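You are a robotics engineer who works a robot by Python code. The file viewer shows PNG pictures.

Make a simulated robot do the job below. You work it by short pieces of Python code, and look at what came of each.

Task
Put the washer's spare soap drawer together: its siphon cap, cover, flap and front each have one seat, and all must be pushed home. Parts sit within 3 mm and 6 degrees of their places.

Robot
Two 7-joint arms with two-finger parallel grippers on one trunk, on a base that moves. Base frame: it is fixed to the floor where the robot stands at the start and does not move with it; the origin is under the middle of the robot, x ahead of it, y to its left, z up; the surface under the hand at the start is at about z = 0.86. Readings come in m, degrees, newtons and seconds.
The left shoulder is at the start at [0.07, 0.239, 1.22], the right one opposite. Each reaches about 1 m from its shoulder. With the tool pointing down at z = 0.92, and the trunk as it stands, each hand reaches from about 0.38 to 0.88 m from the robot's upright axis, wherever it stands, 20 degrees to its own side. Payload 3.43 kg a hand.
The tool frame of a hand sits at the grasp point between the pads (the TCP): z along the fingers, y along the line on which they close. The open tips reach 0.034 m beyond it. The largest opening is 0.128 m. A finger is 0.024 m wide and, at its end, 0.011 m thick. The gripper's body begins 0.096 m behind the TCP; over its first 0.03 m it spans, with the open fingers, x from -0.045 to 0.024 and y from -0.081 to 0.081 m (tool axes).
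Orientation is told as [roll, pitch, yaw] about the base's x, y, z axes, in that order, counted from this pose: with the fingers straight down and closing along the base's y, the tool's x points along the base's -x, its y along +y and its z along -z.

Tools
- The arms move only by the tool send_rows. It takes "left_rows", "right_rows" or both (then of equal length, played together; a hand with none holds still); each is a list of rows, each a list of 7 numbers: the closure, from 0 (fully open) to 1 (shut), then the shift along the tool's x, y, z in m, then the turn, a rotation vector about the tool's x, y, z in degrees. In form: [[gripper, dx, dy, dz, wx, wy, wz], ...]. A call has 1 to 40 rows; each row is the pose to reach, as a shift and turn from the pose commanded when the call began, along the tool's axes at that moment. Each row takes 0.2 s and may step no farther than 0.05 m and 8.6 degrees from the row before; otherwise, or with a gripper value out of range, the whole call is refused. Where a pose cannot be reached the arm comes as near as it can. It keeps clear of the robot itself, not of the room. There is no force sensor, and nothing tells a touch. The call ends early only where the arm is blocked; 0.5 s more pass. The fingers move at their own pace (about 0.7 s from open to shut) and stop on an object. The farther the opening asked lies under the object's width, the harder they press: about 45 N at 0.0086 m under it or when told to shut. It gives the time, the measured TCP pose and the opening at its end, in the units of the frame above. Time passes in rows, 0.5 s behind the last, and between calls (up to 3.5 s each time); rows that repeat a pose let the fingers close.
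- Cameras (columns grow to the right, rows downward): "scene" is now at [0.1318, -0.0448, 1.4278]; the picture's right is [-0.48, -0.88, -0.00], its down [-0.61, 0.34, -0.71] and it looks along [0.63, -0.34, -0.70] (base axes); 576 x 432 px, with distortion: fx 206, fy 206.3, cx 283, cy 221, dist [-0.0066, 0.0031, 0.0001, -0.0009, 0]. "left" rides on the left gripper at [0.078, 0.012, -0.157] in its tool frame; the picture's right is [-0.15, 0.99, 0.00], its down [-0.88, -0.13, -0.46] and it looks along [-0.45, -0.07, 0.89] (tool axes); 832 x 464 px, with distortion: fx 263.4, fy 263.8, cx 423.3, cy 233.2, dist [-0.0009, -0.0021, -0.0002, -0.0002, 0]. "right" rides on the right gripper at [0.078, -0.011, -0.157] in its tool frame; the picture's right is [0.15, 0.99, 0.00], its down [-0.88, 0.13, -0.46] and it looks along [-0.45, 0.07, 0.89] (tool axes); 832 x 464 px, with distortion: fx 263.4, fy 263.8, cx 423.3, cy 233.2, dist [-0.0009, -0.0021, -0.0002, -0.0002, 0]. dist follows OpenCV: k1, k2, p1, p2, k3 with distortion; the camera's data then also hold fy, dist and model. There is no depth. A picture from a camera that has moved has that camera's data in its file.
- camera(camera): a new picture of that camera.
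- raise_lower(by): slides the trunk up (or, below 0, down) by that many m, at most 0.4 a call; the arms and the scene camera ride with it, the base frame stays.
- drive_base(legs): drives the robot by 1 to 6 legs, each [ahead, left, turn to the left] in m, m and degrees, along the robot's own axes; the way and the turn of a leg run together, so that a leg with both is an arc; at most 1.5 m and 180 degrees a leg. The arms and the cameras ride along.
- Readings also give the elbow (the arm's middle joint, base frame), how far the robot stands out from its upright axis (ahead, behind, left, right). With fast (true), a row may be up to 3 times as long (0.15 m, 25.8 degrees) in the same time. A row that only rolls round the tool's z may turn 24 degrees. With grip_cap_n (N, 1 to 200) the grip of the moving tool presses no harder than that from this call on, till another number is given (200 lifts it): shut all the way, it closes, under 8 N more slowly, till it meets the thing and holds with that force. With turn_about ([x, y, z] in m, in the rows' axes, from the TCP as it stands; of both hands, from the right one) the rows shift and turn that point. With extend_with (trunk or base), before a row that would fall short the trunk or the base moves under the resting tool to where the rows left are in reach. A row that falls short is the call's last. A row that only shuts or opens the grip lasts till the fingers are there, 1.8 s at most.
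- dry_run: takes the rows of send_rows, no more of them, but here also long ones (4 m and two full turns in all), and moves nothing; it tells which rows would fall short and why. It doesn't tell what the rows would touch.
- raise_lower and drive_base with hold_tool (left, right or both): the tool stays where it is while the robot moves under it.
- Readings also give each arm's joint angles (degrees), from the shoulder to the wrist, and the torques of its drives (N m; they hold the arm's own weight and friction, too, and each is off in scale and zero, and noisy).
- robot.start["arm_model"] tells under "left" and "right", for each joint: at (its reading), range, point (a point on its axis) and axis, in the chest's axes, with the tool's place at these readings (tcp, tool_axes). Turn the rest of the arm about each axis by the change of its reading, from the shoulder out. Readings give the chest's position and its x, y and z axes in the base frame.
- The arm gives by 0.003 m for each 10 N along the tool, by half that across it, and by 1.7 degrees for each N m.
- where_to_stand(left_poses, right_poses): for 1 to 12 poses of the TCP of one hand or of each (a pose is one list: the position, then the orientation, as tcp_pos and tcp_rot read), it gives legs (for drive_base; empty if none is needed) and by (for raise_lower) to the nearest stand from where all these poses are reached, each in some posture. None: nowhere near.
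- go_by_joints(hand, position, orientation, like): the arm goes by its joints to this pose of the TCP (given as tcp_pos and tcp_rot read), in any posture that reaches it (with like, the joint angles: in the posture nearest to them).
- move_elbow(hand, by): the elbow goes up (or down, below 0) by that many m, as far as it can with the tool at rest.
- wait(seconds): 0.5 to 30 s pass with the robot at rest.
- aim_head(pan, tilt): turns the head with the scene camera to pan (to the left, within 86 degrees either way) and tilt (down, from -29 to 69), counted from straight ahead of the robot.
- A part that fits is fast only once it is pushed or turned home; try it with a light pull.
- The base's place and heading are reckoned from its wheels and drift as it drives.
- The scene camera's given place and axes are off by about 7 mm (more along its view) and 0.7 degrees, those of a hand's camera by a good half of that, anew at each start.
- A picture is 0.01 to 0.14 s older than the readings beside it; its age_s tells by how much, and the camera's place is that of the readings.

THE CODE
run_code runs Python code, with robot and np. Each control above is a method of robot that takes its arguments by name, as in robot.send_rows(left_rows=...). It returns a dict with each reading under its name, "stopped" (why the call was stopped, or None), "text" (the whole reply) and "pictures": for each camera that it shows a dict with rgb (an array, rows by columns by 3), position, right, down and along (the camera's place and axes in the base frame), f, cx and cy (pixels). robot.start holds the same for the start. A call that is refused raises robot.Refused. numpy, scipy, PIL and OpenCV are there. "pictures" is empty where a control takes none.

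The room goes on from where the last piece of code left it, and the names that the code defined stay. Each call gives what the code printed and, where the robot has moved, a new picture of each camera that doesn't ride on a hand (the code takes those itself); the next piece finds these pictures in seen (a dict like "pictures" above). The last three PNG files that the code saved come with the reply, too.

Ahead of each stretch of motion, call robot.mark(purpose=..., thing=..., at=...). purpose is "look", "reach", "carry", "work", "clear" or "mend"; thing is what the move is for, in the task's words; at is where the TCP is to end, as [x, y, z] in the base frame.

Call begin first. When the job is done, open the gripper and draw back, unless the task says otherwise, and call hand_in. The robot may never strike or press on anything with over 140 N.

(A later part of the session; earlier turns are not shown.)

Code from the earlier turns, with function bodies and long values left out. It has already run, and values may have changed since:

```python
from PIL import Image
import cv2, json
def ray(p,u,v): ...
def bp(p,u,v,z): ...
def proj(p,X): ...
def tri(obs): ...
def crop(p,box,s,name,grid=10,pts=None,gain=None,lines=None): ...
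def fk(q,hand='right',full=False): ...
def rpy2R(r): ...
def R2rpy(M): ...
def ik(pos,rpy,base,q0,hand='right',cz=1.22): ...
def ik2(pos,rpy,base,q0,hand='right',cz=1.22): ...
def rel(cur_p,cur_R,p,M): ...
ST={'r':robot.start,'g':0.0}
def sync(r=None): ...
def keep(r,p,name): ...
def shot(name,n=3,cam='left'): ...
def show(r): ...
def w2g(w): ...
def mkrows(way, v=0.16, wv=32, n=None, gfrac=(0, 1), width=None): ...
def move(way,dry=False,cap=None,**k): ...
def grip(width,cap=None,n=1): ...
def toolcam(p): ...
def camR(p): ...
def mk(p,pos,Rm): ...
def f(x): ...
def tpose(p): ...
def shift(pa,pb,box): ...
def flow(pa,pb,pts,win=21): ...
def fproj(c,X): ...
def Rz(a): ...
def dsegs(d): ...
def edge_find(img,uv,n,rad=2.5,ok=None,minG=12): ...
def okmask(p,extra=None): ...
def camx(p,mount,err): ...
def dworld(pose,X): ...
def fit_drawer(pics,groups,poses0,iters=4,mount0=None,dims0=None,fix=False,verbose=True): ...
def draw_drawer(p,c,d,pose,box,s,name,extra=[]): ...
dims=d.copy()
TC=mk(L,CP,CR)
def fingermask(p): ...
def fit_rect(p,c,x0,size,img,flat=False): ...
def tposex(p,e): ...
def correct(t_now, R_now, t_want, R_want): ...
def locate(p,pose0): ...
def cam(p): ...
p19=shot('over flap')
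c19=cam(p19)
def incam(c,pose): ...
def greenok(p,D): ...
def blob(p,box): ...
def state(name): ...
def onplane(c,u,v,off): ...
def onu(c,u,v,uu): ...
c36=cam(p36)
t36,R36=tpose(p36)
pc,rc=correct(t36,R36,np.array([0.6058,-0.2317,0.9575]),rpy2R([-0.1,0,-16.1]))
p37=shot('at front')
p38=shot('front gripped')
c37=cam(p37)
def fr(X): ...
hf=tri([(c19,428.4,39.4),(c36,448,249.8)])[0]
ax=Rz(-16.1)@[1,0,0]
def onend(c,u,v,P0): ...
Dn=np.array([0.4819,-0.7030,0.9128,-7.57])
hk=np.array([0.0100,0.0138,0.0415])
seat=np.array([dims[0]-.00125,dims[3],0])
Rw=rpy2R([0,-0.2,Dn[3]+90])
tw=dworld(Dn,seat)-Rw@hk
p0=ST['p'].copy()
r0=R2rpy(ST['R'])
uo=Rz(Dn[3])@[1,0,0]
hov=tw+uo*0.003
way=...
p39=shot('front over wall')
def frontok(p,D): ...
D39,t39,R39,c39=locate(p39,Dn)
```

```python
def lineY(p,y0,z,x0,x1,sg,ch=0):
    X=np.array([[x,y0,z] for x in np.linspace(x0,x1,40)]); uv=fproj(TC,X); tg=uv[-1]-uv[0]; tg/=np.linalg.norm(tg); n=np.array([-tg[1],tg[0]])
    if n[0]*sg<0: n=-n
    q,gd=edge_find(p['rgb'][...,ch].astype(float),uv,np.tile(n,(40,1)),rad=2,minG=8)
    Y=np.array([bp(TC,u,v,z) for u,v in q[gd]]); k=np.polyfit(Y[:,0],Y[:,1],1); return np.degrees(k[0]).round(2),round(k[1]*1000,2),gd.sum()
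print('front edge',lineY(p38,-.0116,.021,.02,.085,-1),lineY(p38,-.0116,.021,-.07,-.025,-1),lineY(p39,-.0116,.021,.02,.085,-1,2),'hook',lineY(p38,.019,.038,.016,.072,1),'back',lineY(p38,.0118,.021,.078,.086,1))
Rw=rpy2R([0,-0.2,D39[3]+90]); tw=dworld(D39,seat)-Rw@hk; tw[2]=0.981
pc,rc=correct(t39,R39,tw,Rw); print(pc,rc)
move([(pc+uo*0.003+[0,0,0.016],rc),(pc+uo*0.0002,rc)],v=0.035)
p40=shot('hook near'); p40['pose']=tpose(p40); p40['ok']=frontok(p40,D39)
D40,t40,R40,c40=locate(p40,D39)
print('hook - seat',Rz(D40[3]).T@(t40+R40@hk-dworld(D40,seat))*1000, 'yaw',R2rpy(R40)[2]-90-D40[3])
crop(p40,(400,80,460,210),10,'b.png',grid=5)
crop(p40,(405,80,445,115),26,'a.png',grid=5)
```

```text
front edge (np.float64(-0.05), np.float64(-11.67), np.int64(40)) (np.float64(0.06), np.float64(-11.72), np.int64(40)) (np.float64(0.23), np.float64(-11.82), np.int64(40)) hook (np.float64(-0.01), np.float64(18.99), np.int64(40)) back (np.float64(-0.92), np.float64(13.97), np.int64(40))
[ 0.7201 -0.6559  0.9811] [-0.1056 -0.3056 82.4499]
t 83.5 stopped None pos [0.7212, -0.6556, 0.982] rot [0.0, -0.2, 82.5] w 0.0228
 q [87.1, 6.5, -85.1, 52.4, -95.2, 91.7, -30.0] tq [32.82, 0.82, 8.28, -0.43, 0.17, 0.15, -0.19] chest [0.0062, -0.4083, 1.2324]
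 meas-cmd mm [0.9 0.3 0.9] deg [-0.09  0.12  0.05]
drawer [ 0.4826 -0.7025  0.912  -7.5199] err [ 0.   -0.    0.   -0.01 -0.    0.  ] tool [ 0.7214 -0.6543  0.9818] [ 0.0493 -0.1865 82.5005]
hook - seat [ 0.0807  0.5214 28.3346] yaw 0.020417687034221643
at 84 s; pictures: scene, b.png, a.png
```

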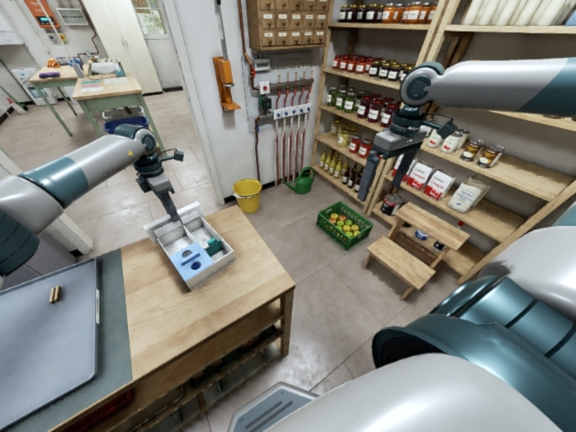

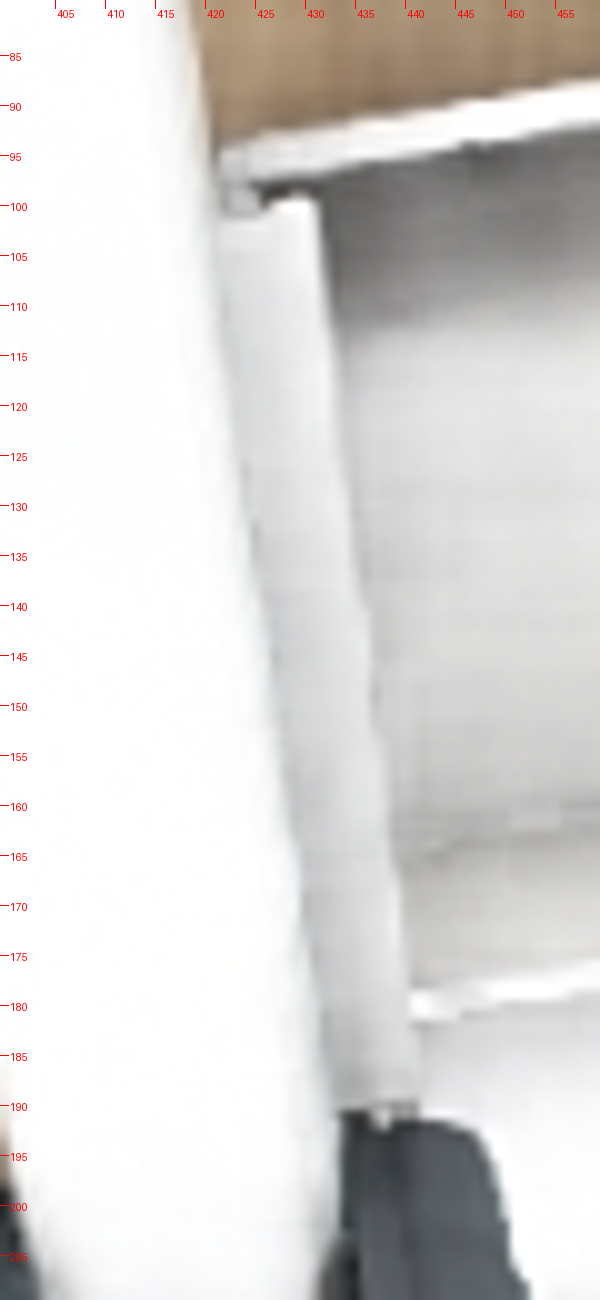

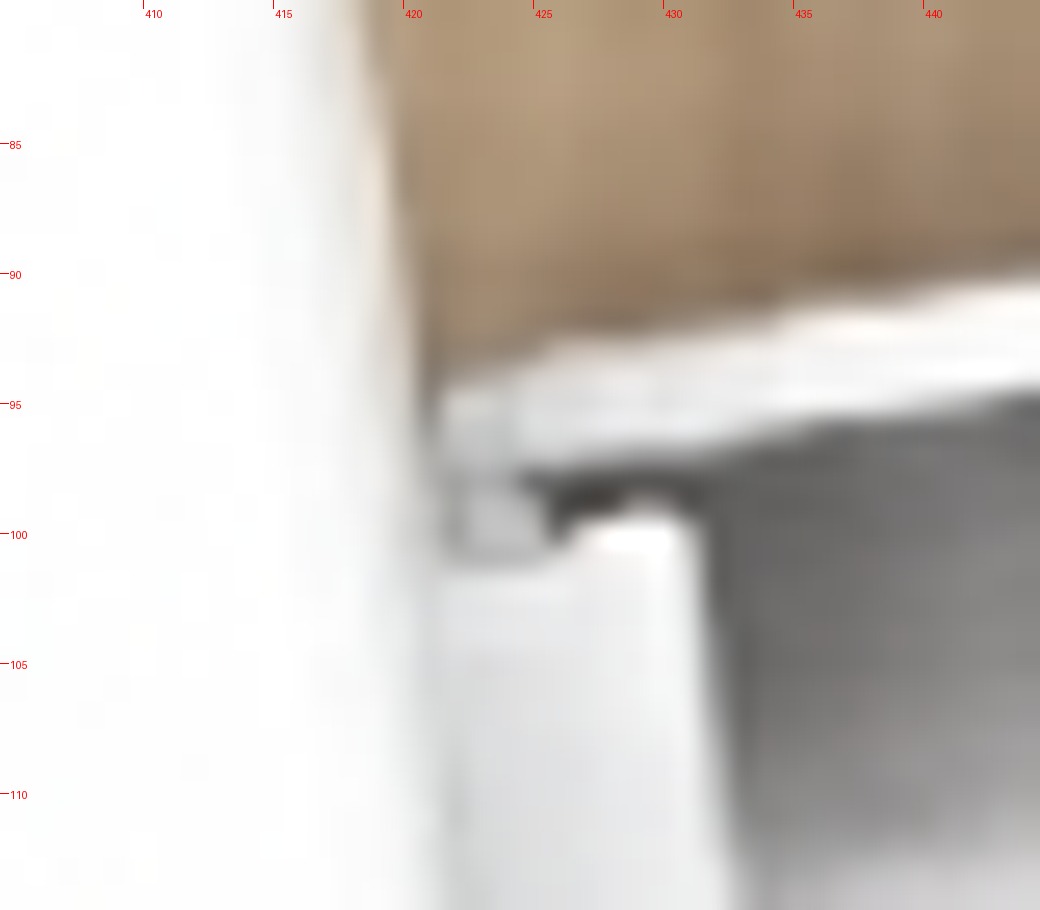

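```python
pc7=ST['p']+Rz(D40[3])@np.array([-0.0001,-0.0004,0])
move([([pc7[0],pc7[1],0.9635],rc)],v=0.02)
p41=shot('hook in'); p41['pose']=tpose(p41); p41['ok']=frontok(p41,D39)
D41,t41,R41,c41=locate(p41,D39)
print('hook - seat',Rz(D41[3]).T@(t41+R41@hk-dworld(D41,seat))*1000, 'yaw',R2rpy(R41)[2]-90-D41[3])
print(flow(p40,p41,[(380,73),(414,69)],win=15))
crop(p41,(400,80,460,210),10,'b.png',grid=5)
```

```text
t 85.1 stopped None pos [0.7214, -0.6556, 0.9636] rot [0.3, -0.1, 82.4] w 0.0228
 q [85.8, 6.1, -85.6, 51.7, -95.7, 90.5, -30.4] tq [32.74, 1.0, 7.69, -0.23, -0.13, -0.08, -0.12] chest [0.0061, -0.4084, 1.2324]
 meas-cmd mm [1.3 0.7 0.1] deg [-0.15  0.43 -0.05]
drawer [ 0.4822 -0.7021  0.9113 -7.6338] err [ 0.   -0.    0.   -0.01 -0.    0.  ] tool [ 0.7219 -0.6555  0.9635] [ 0.2514 -0.1592 82.3927]
hook - seat [ 0.8184 -0.6152 10.7236] yaw 0.026470492844334004
[[-0.01  0.04]
 [-0.09 -0.02]]
at 85 s; pictures: scene, b.png
```

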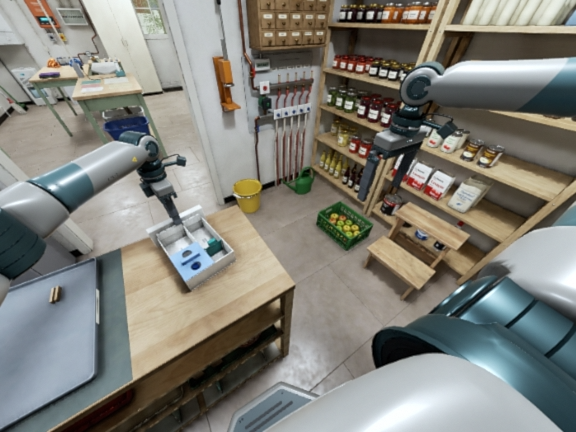

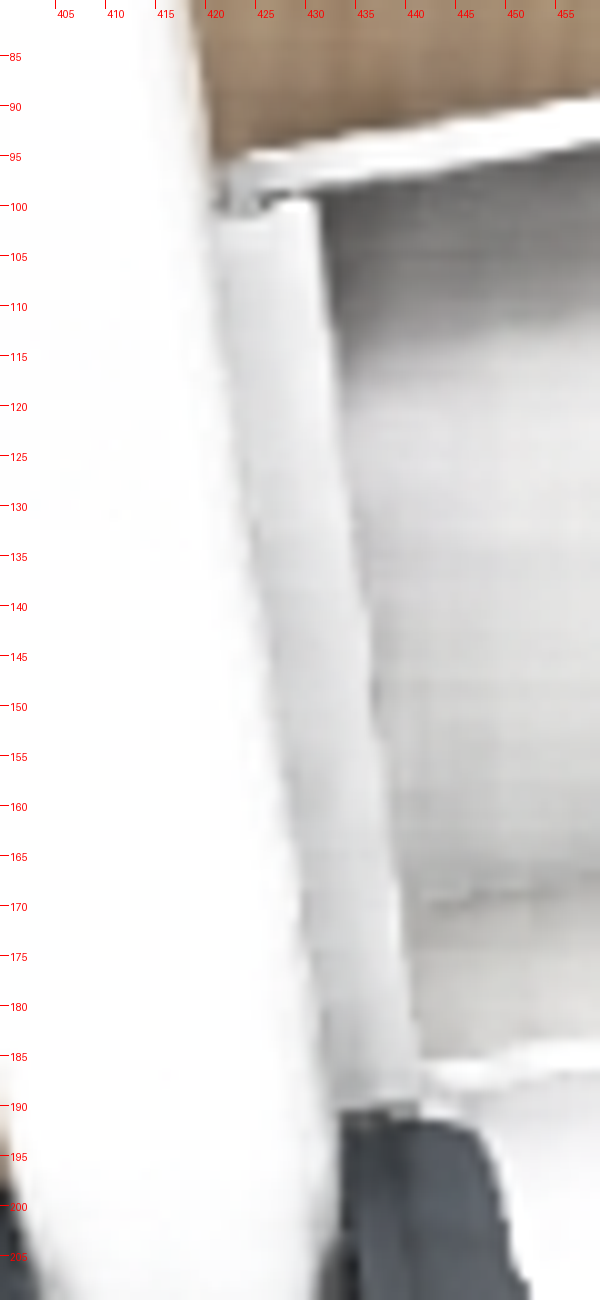

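```python
robot.mark(purpose='work',thing='front',at=[0.7214,-0.655,0.953])
pc8=pc7+Rz(D40[3])@np.array([-0.0004,0.0004,0])
move([([pc8[0],pc8[1],0.937],rc)],v=0.025)
def fstate(name):
    p=shot(name); p['pose']=tpose(p); p['ok']=frontok(p,D39)
    D,t,Rm,c=locate(p,D39)
    print('hook - seat',Rz(D[3]).T@(t+Rm@hk-dworld(D,seat))*1000, 'yaw',R2rpy(Rm)[2]-90-D[3]); return p
p42=fstate('front pressed')
print(flow(p41,p42,[(380,73),(414,69)],win=15))
crop(p42,(400,80,460,210),10,'b.png',grid=5)
Image.fromarray(p42['rgb']).resize((1664,928),Image.BICUBIC).save('a.png')
```

```text
t 86.6 stopped None pos [0.722, -0.6551, 0.954] rot [-0.3, -0.2, 82.3] w 0.0228
 q [84.9, 5.7, -86.0, 50.6, -96.4, 89.4, -31.0] tq [12.15, 0.63, 0.78, -1.18, 0.2, -0.54, -0.11] chest [0.0013, -0.4067, 1.2327]
 meas-cmd mm [ 2.2  0.7 17. ] deg [-0.13 -0.18 -0.15]
drawer [ 0.4824 -0.702   0.9115 -7.671 ] err [ 0. -0.  0. -0.  0.  0.] tool [ 0.7214 -0.6551  0.9539] [-0.2648 -0.2272 82.3652]
hook - seat [ 0.3765 -0.1797  0.7856] yaw 0.03617229817131573
[[-0.15 -0.17]
 [ 0.19 -0.15]]
at 87 s; pictures: scene, b.png, a.png
```

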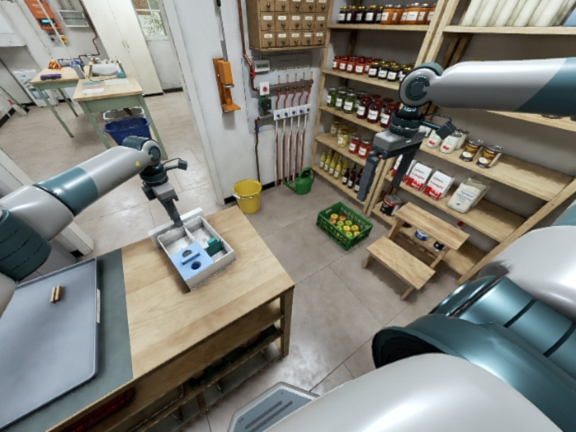

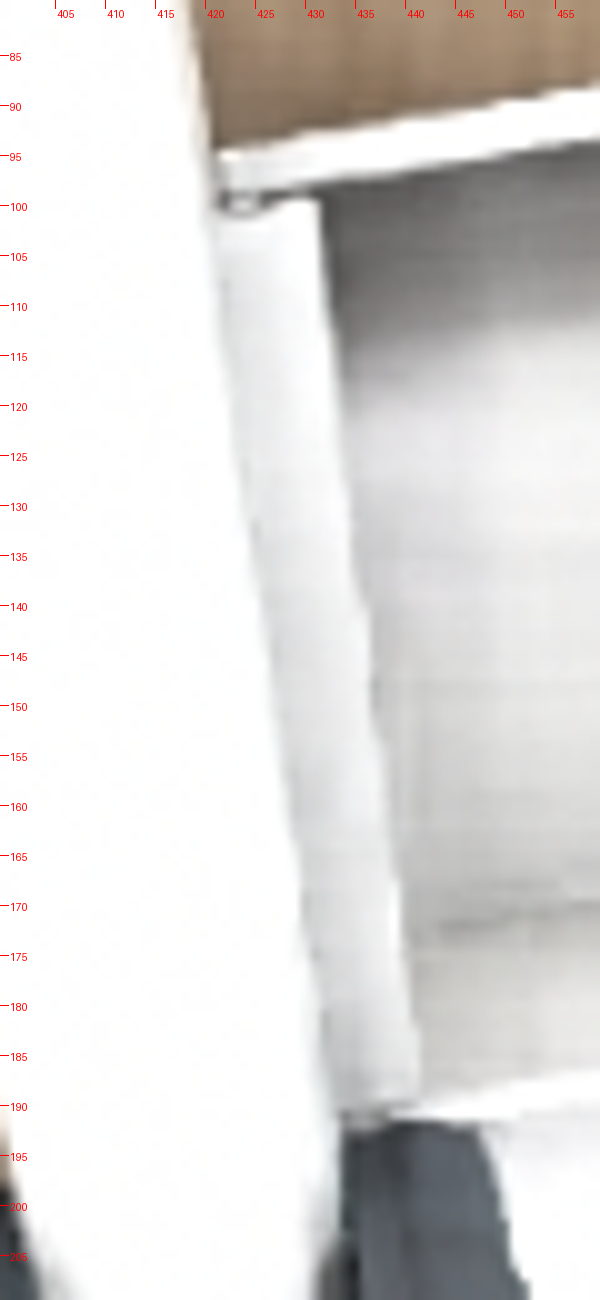

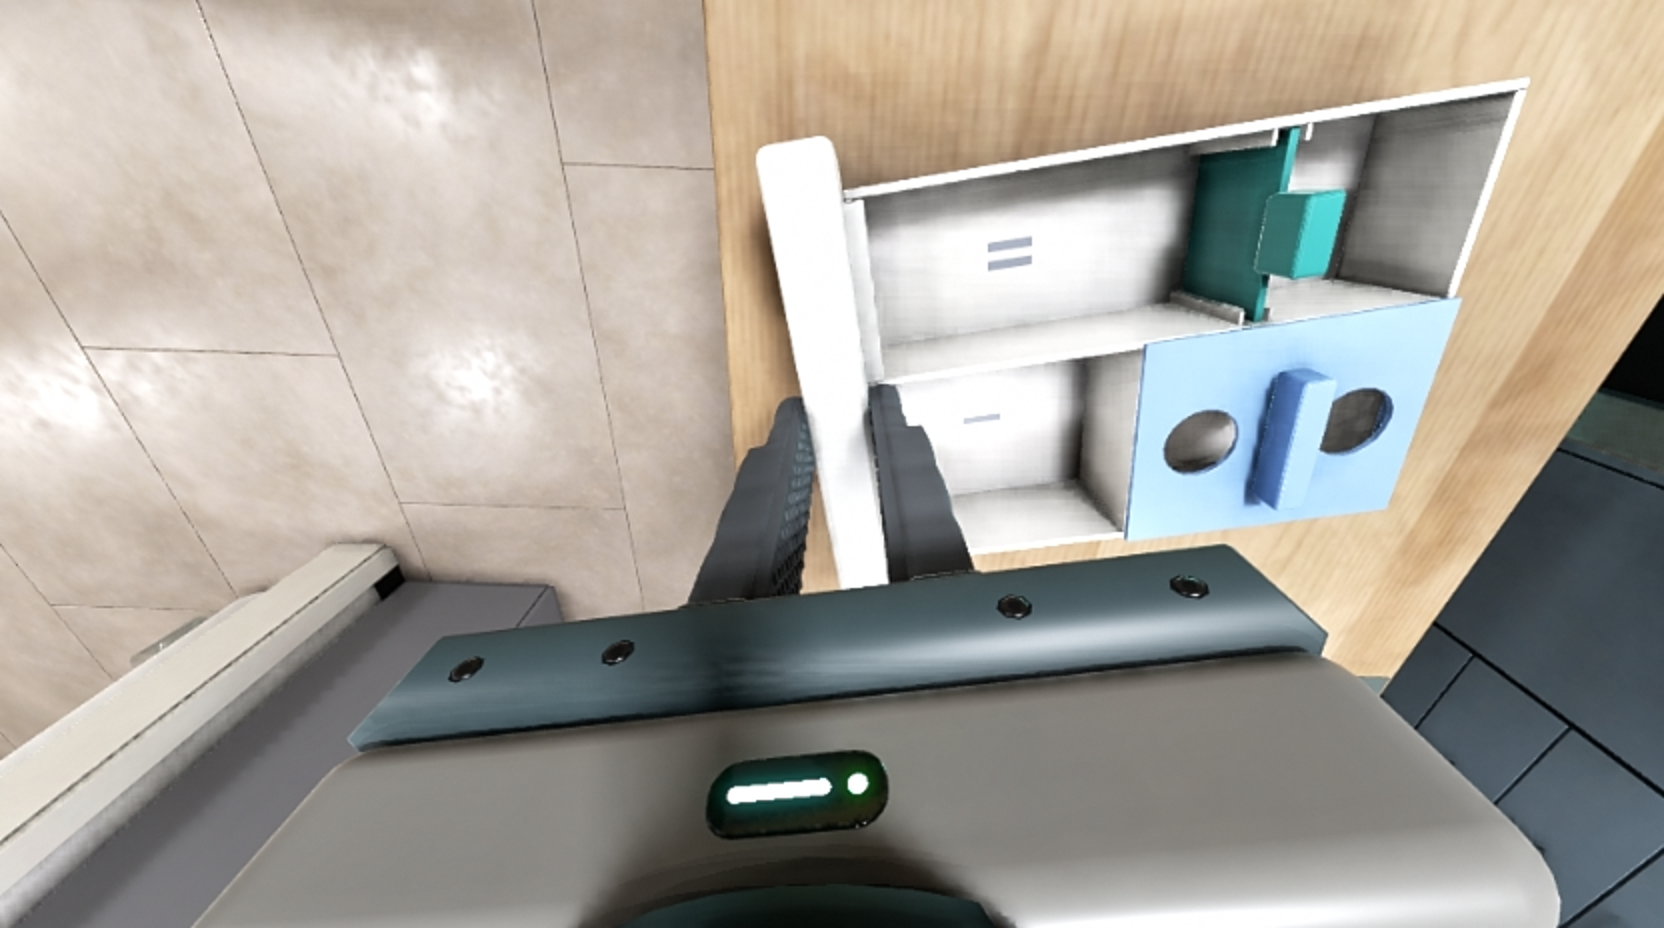

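```python
move([([pc8[0],pc8[1],0.958],rc)],v=0.035)
p43=fstate('front pull')
gp=[(762,41),(505,126),(490,209),(572,172),(652,100),(380,73),(414,69)]
print(flow(p42,p43,gp,win=17).astype(float).round(2).tolist())
crop(p43,(570,50,700,180),9,'a.png',grid=10)
crop(p43,(400,80,460,210),10,'b.png',grid=5)
```

```text
t 88.0 stopped None pos [0.7212, -0.6553, 0.9581] rot [-0.6, -0.1, 82.3] w 0.0228
 q [85.4, 6.8, -86.0, 53.3, -96.4, 89.6, -29.4] tq [35.04, 1.08, 9.07, -0.15, 0.37, 0.29, -0.09] chest [0.0052, -0.4071, 1.2323]
 meas-cmd mm [1.4 0.5 0.1] deg [-0.27 -0.46 -0.15]
drawer [ 0.4831 -0.7023  0.9149 -7.6974] err [ 0.   -0.    0.    0.04  0.01  0.  ] tool [ 0.7212 -0.6553  0.958 ] [-0.5776 -0.1389 82.3386]
hook - seat [-0.324  -0.1964  1.4112] yaw 0.03602173213826276
[[-0.19, 0.06], [-0.47, 0.06], [-0.57, 0.09], [-0.03, -0.13], [0.29, -0.48], [0.16, 0.14], [-0.25, 0.16]]
at 88 s; pictures: scene, a.png, b.png
```

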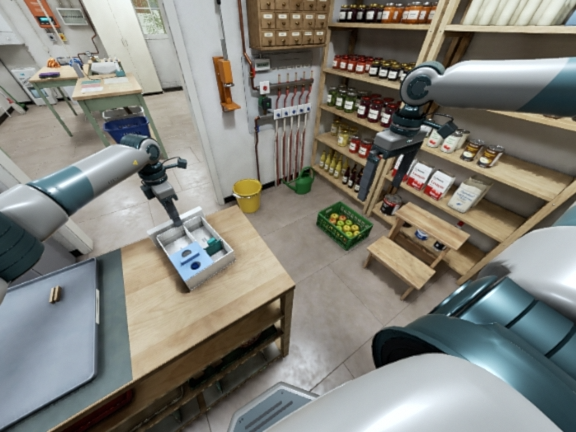

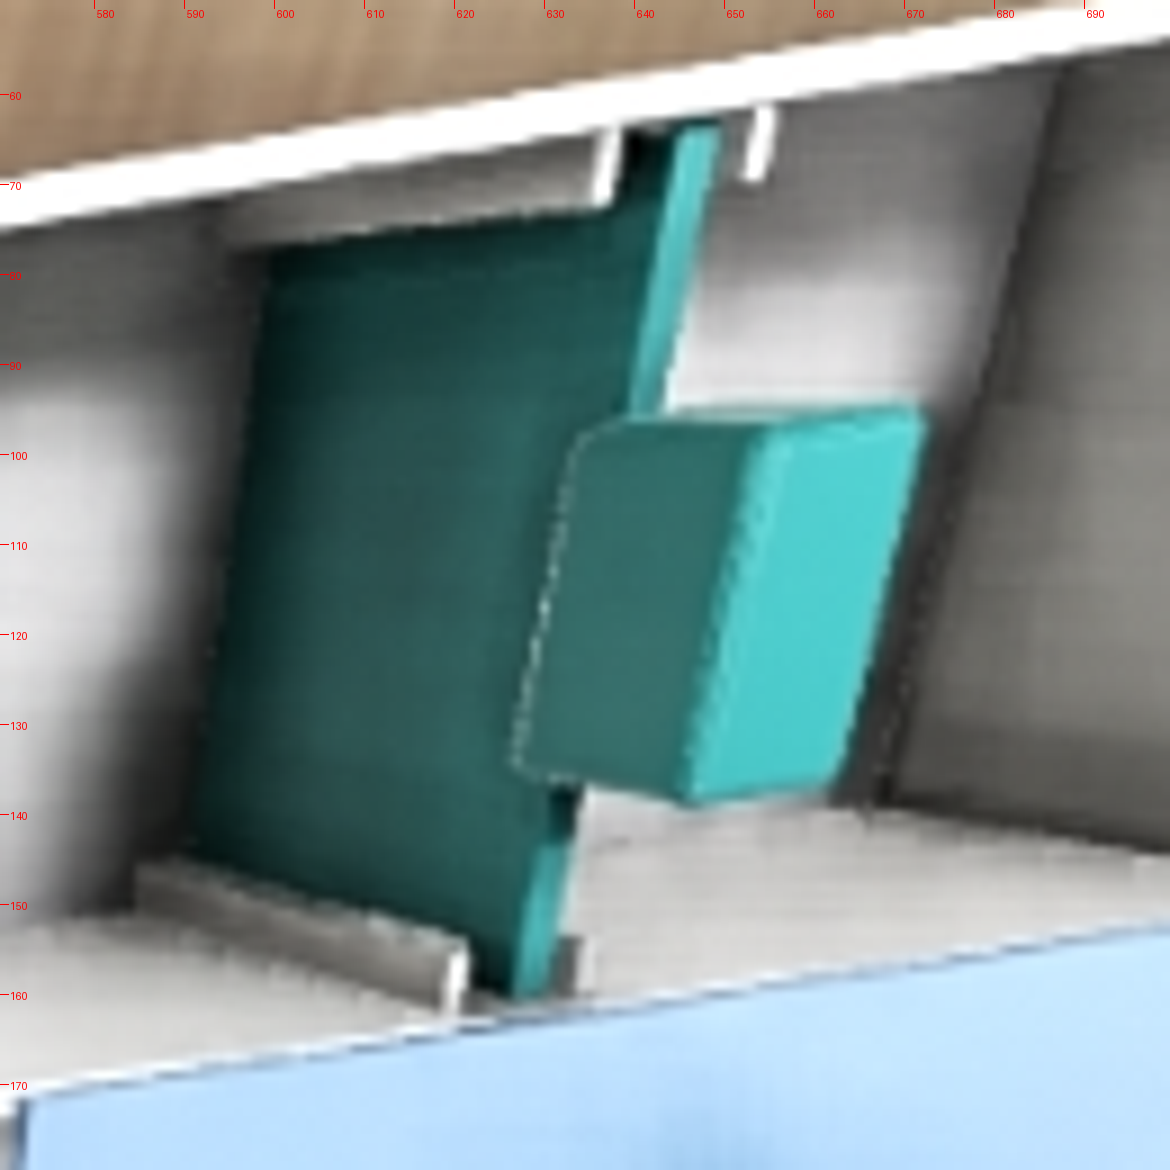

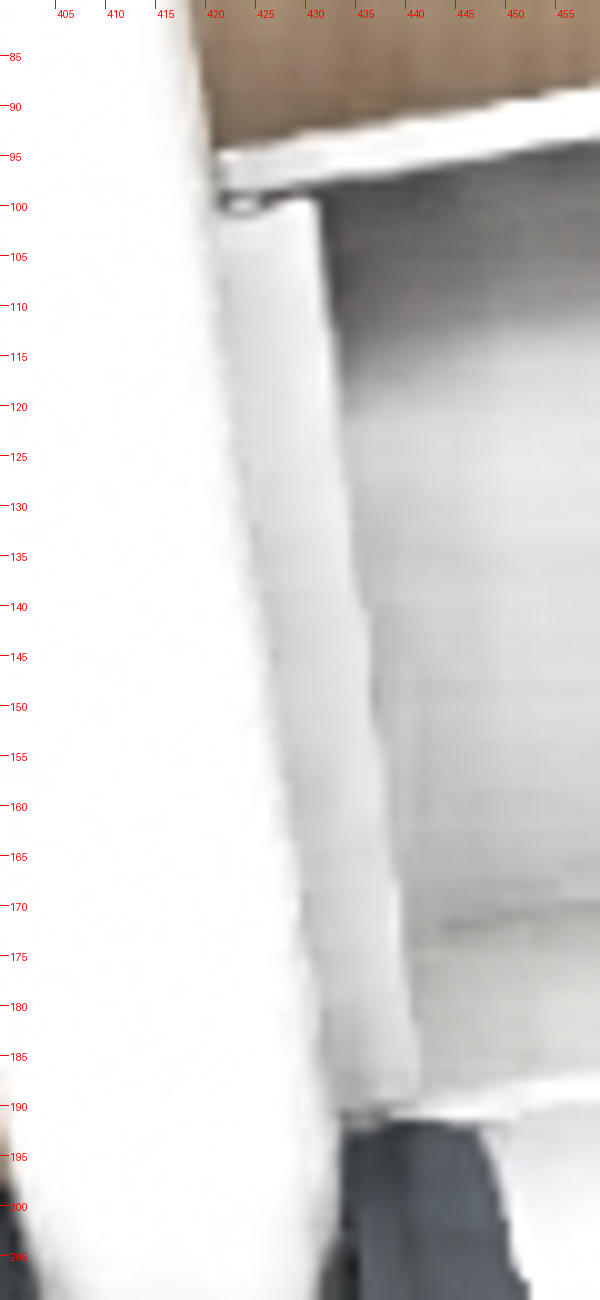

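```python
robot.mark(purpose='clear',thing='front',at=[0.62,-0.60,1.09])
move([([pc8[0],pc8[1],0.9525],rc)],n=2)
grip(0.042)
move([([pc8[0],pc8[1],1.0],rc),([0.62,-0.60,1.09],[0,0,82.3])],v=0.17,width=0.128,gfrac=(0.35,0.95))
p44=shot('final'); p44['pose']=tpose(p44)
c=cam(p44); Xf=np.array([[x,y,z] for x in (.209,.244) for y in (-.018,.176) for z in (-.054,.02)])
p44['ok']=okmask(p44,[fproj(c,dworld(D39,np.array([[0,.0675,.003],[.1116,.0675,.003],[.1116,.1585,.003],[0,.1585,.003]]))),cv2.convexHull(fproj(c,dworld(D39,Xf)).astype(np.int32))[:,0]])
D44,t44,R44,c44=locate(p44,D39)
crop(p44,(290,60,560,240),6,'a.png')
s=shot('s',cam='scene'); crop(s,(135,195,255,305),10,'b.png')
```

```text
t 88.7 stopped None pos [0.7224, -0.6552, 0.9546] rot [-0.4, -0.2, 82.4] w 0.0228
 q [85.2, 6.3, -86.1, 52.1, -96.3, 89.5, -30.1] tq [31.57, 1.04, 6.73, 0.39, 0.16, 0.17, 0.09] chest [0.0048, -0.4069, 1.2326]
 meas-cmd mm [2.6 0.6 2.1] deg [-0.14 -0.28 -0.05]
t 89.3 stopped None pos [0.7199, -0.6543, 0.9535] rot [-0.4, -0.3, 82.4] w 0.042
 q [85.1, 6.5, -86.2, 52.7, -96.4, 89.5, -29.8] tq [31.45, 1.37, 7.63, 0.0, 0.03, 0.04, -0.13] chest [0.005, -0.4069, 1.2324]
 meas-cmd mm [0.1 1.5 1. ] deg [-0.04 -0.29 -0.05]
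t 91.5 stopped None pos [0.6217, -0.5999, 1.0912] rot [0.0, 0.0, 82.4] w 0.1278
 q [93.7, 18.5, -80.6, 85.2, -87.5, 100.5, -8.5] tq [28.47, 1.26, 9.63, -1.15, 0.07, 0.0, -0.18] chest [0.0048, -0.4067, 1.2324]
 meas-cmd mm [1.7 0.1 1.2] deg [0.  0.  0.1]
drawer [ 0.4826 -0.7016  0.9131 -7.6574] err [ 0.   -0.   -0.    0.01 -0.    0.  ] tool [ 0.6217 -0.5992  1.0909] [-0.024   0.0231 82.4043]
at 91 s; pictures: scene, a.png, b.png
```

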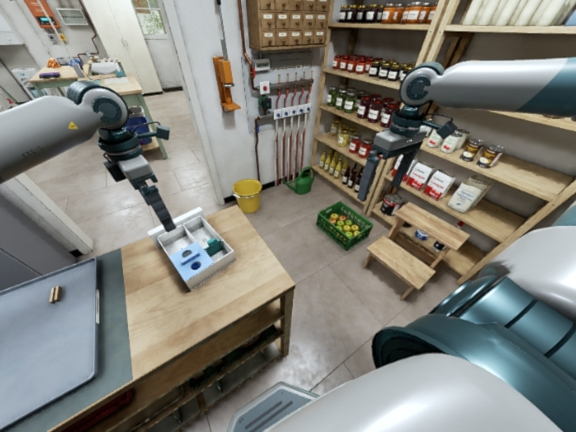

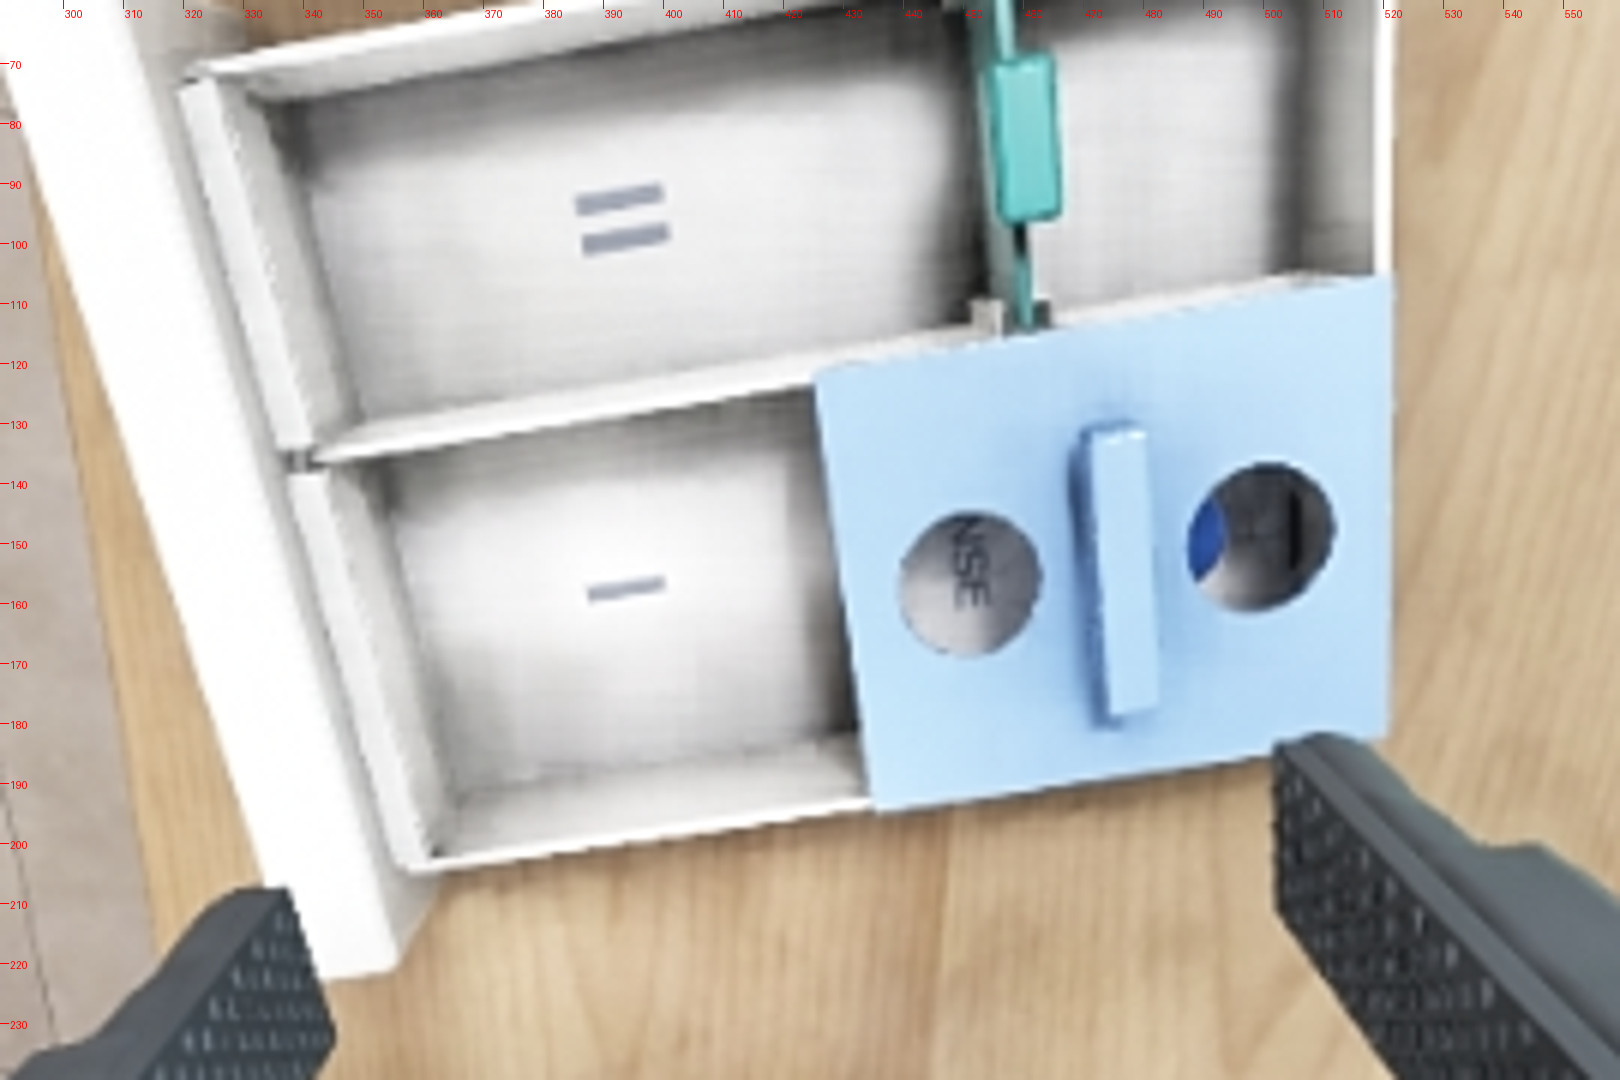

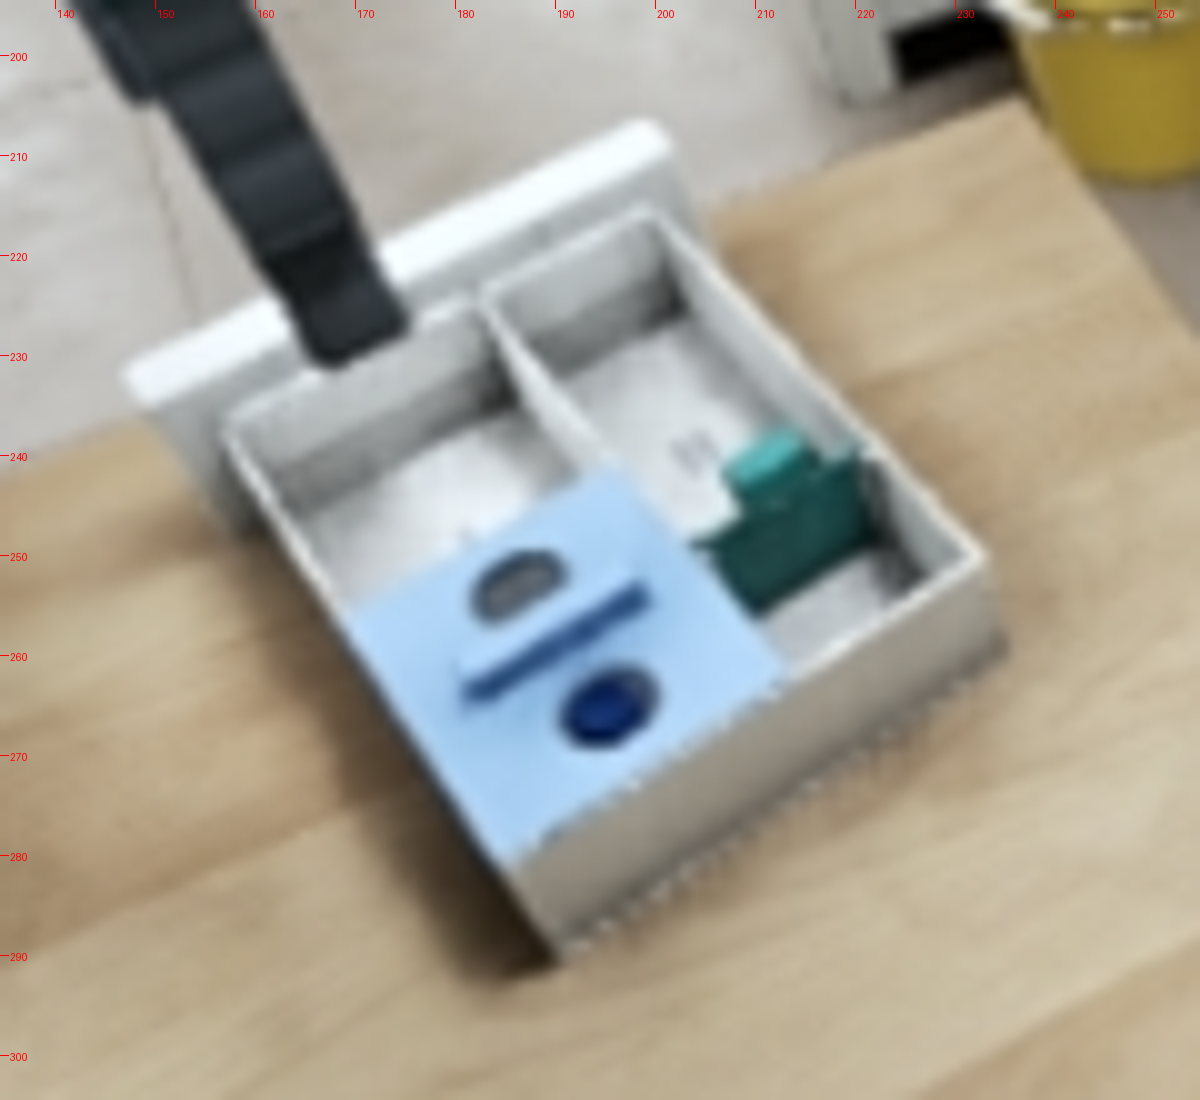

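```python
d44=incam(c44,D44); D42,t42,R42,c42=locate(p42,D39); d42=incam(c42,D42)
print('cover corners',[np.round(bp(d44,u,v,.003)*1000,1) for u,v in [(425,121),(521.3,105),(521,182),(435,194.8)]])
print('flap top ends',tri([(d44,459.8,114.3),(d42,628.3,160.5)]))
print('flap foot on floor plane',[np.round(bp(d42,u,v,-.0512)*1000,1) for u,v in [(598.7,80),(591,140)]])
print('flap top',[np.round(bp(d42,u,v,-.0028)*1000,1) for u,v in [(646.7,63.7),(628.3,160.3)]],'rails',[np.round(bp(d42,u,v,-.0028)*1000,1) for u,v in [(637.3,68),(654,66)]])
print('hook',[np.round(bp(d44,u,v,.004)*1000,1) for u,v in [(324,72.8),(341.5,134),(342.5,138),(360,202)]])
crop(p44,(270,20,540,130),6,'a.png')
```

```text
drawer [ 0.4824 -0.702   0.9115 -7.671 ] err [ 0. -0.  0. -0.  0.  0.] tool [ 0.7214 -0.6551  0.9539] [-0.2648 -0.2272 82.3652]
cover corners [array([111.9,  67.3,   3. ]), array([ 0.6, 66.9,  3. ]), array([ -0.8, 157.8,   3. ]), array([111.8, 158.5,   3. ])]
flap top ends (array([0.0706, 0.0662, 0.0004]), [array([ 0. , -0.2]), array([-0.1,  0.2])])
flap foot on floor plane [array([ 70.9,  10.5, -51.2]), array([ 70.7,  58.4, -51.2])]
flap top [array([68.8,  3.7, -2.8]), array([68.2, 66.9, -2.8])] rails [array([74.4,  5.3, -2.8]), array([63.8,  5.7, -2.8])]
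hook [array([213.2,   3.3,   4. ]), array([212.4,  66.6,   4. ]), array([212.5,  71.2,   4. ]), array([212.5, 153.3,   4. ])]
at 91 s; pictures: a.png
```

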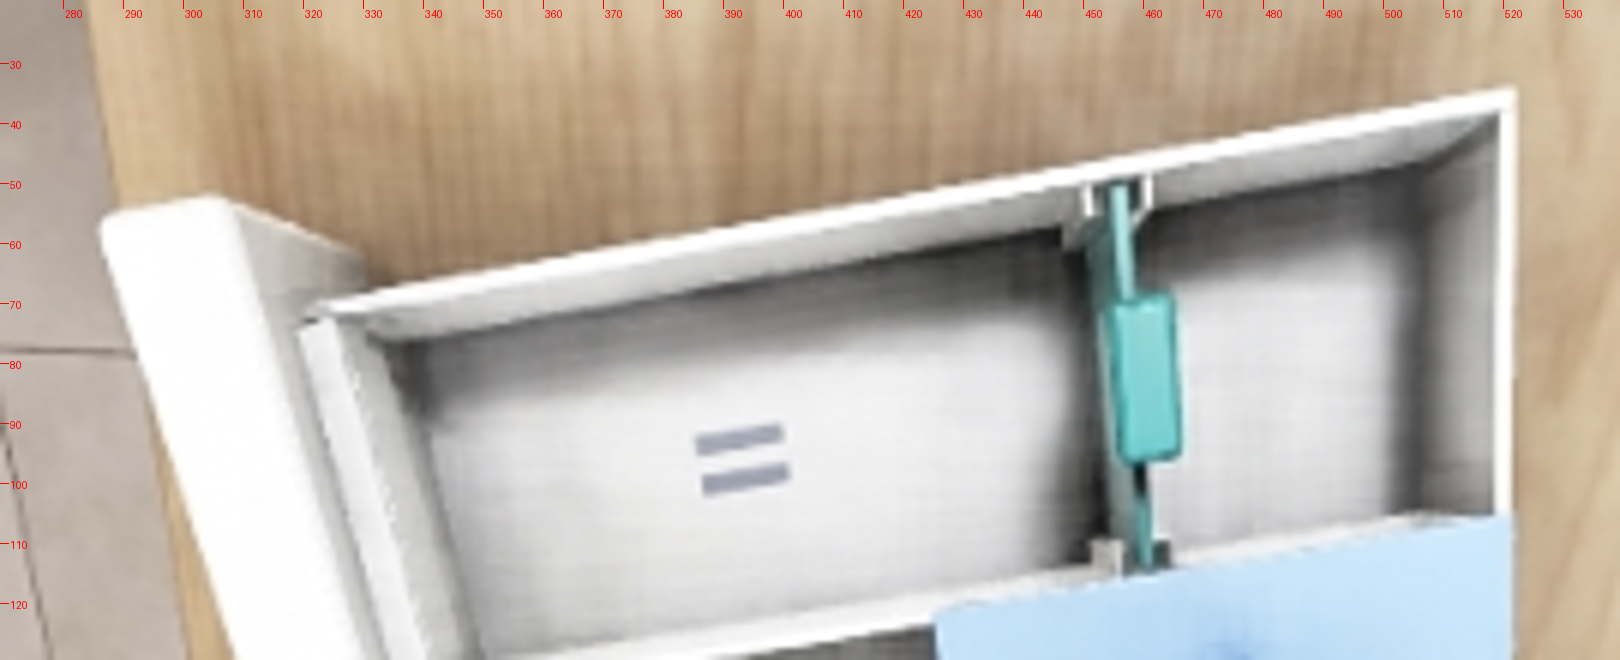

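Request:
hand_in()

```text
Handed in.
```

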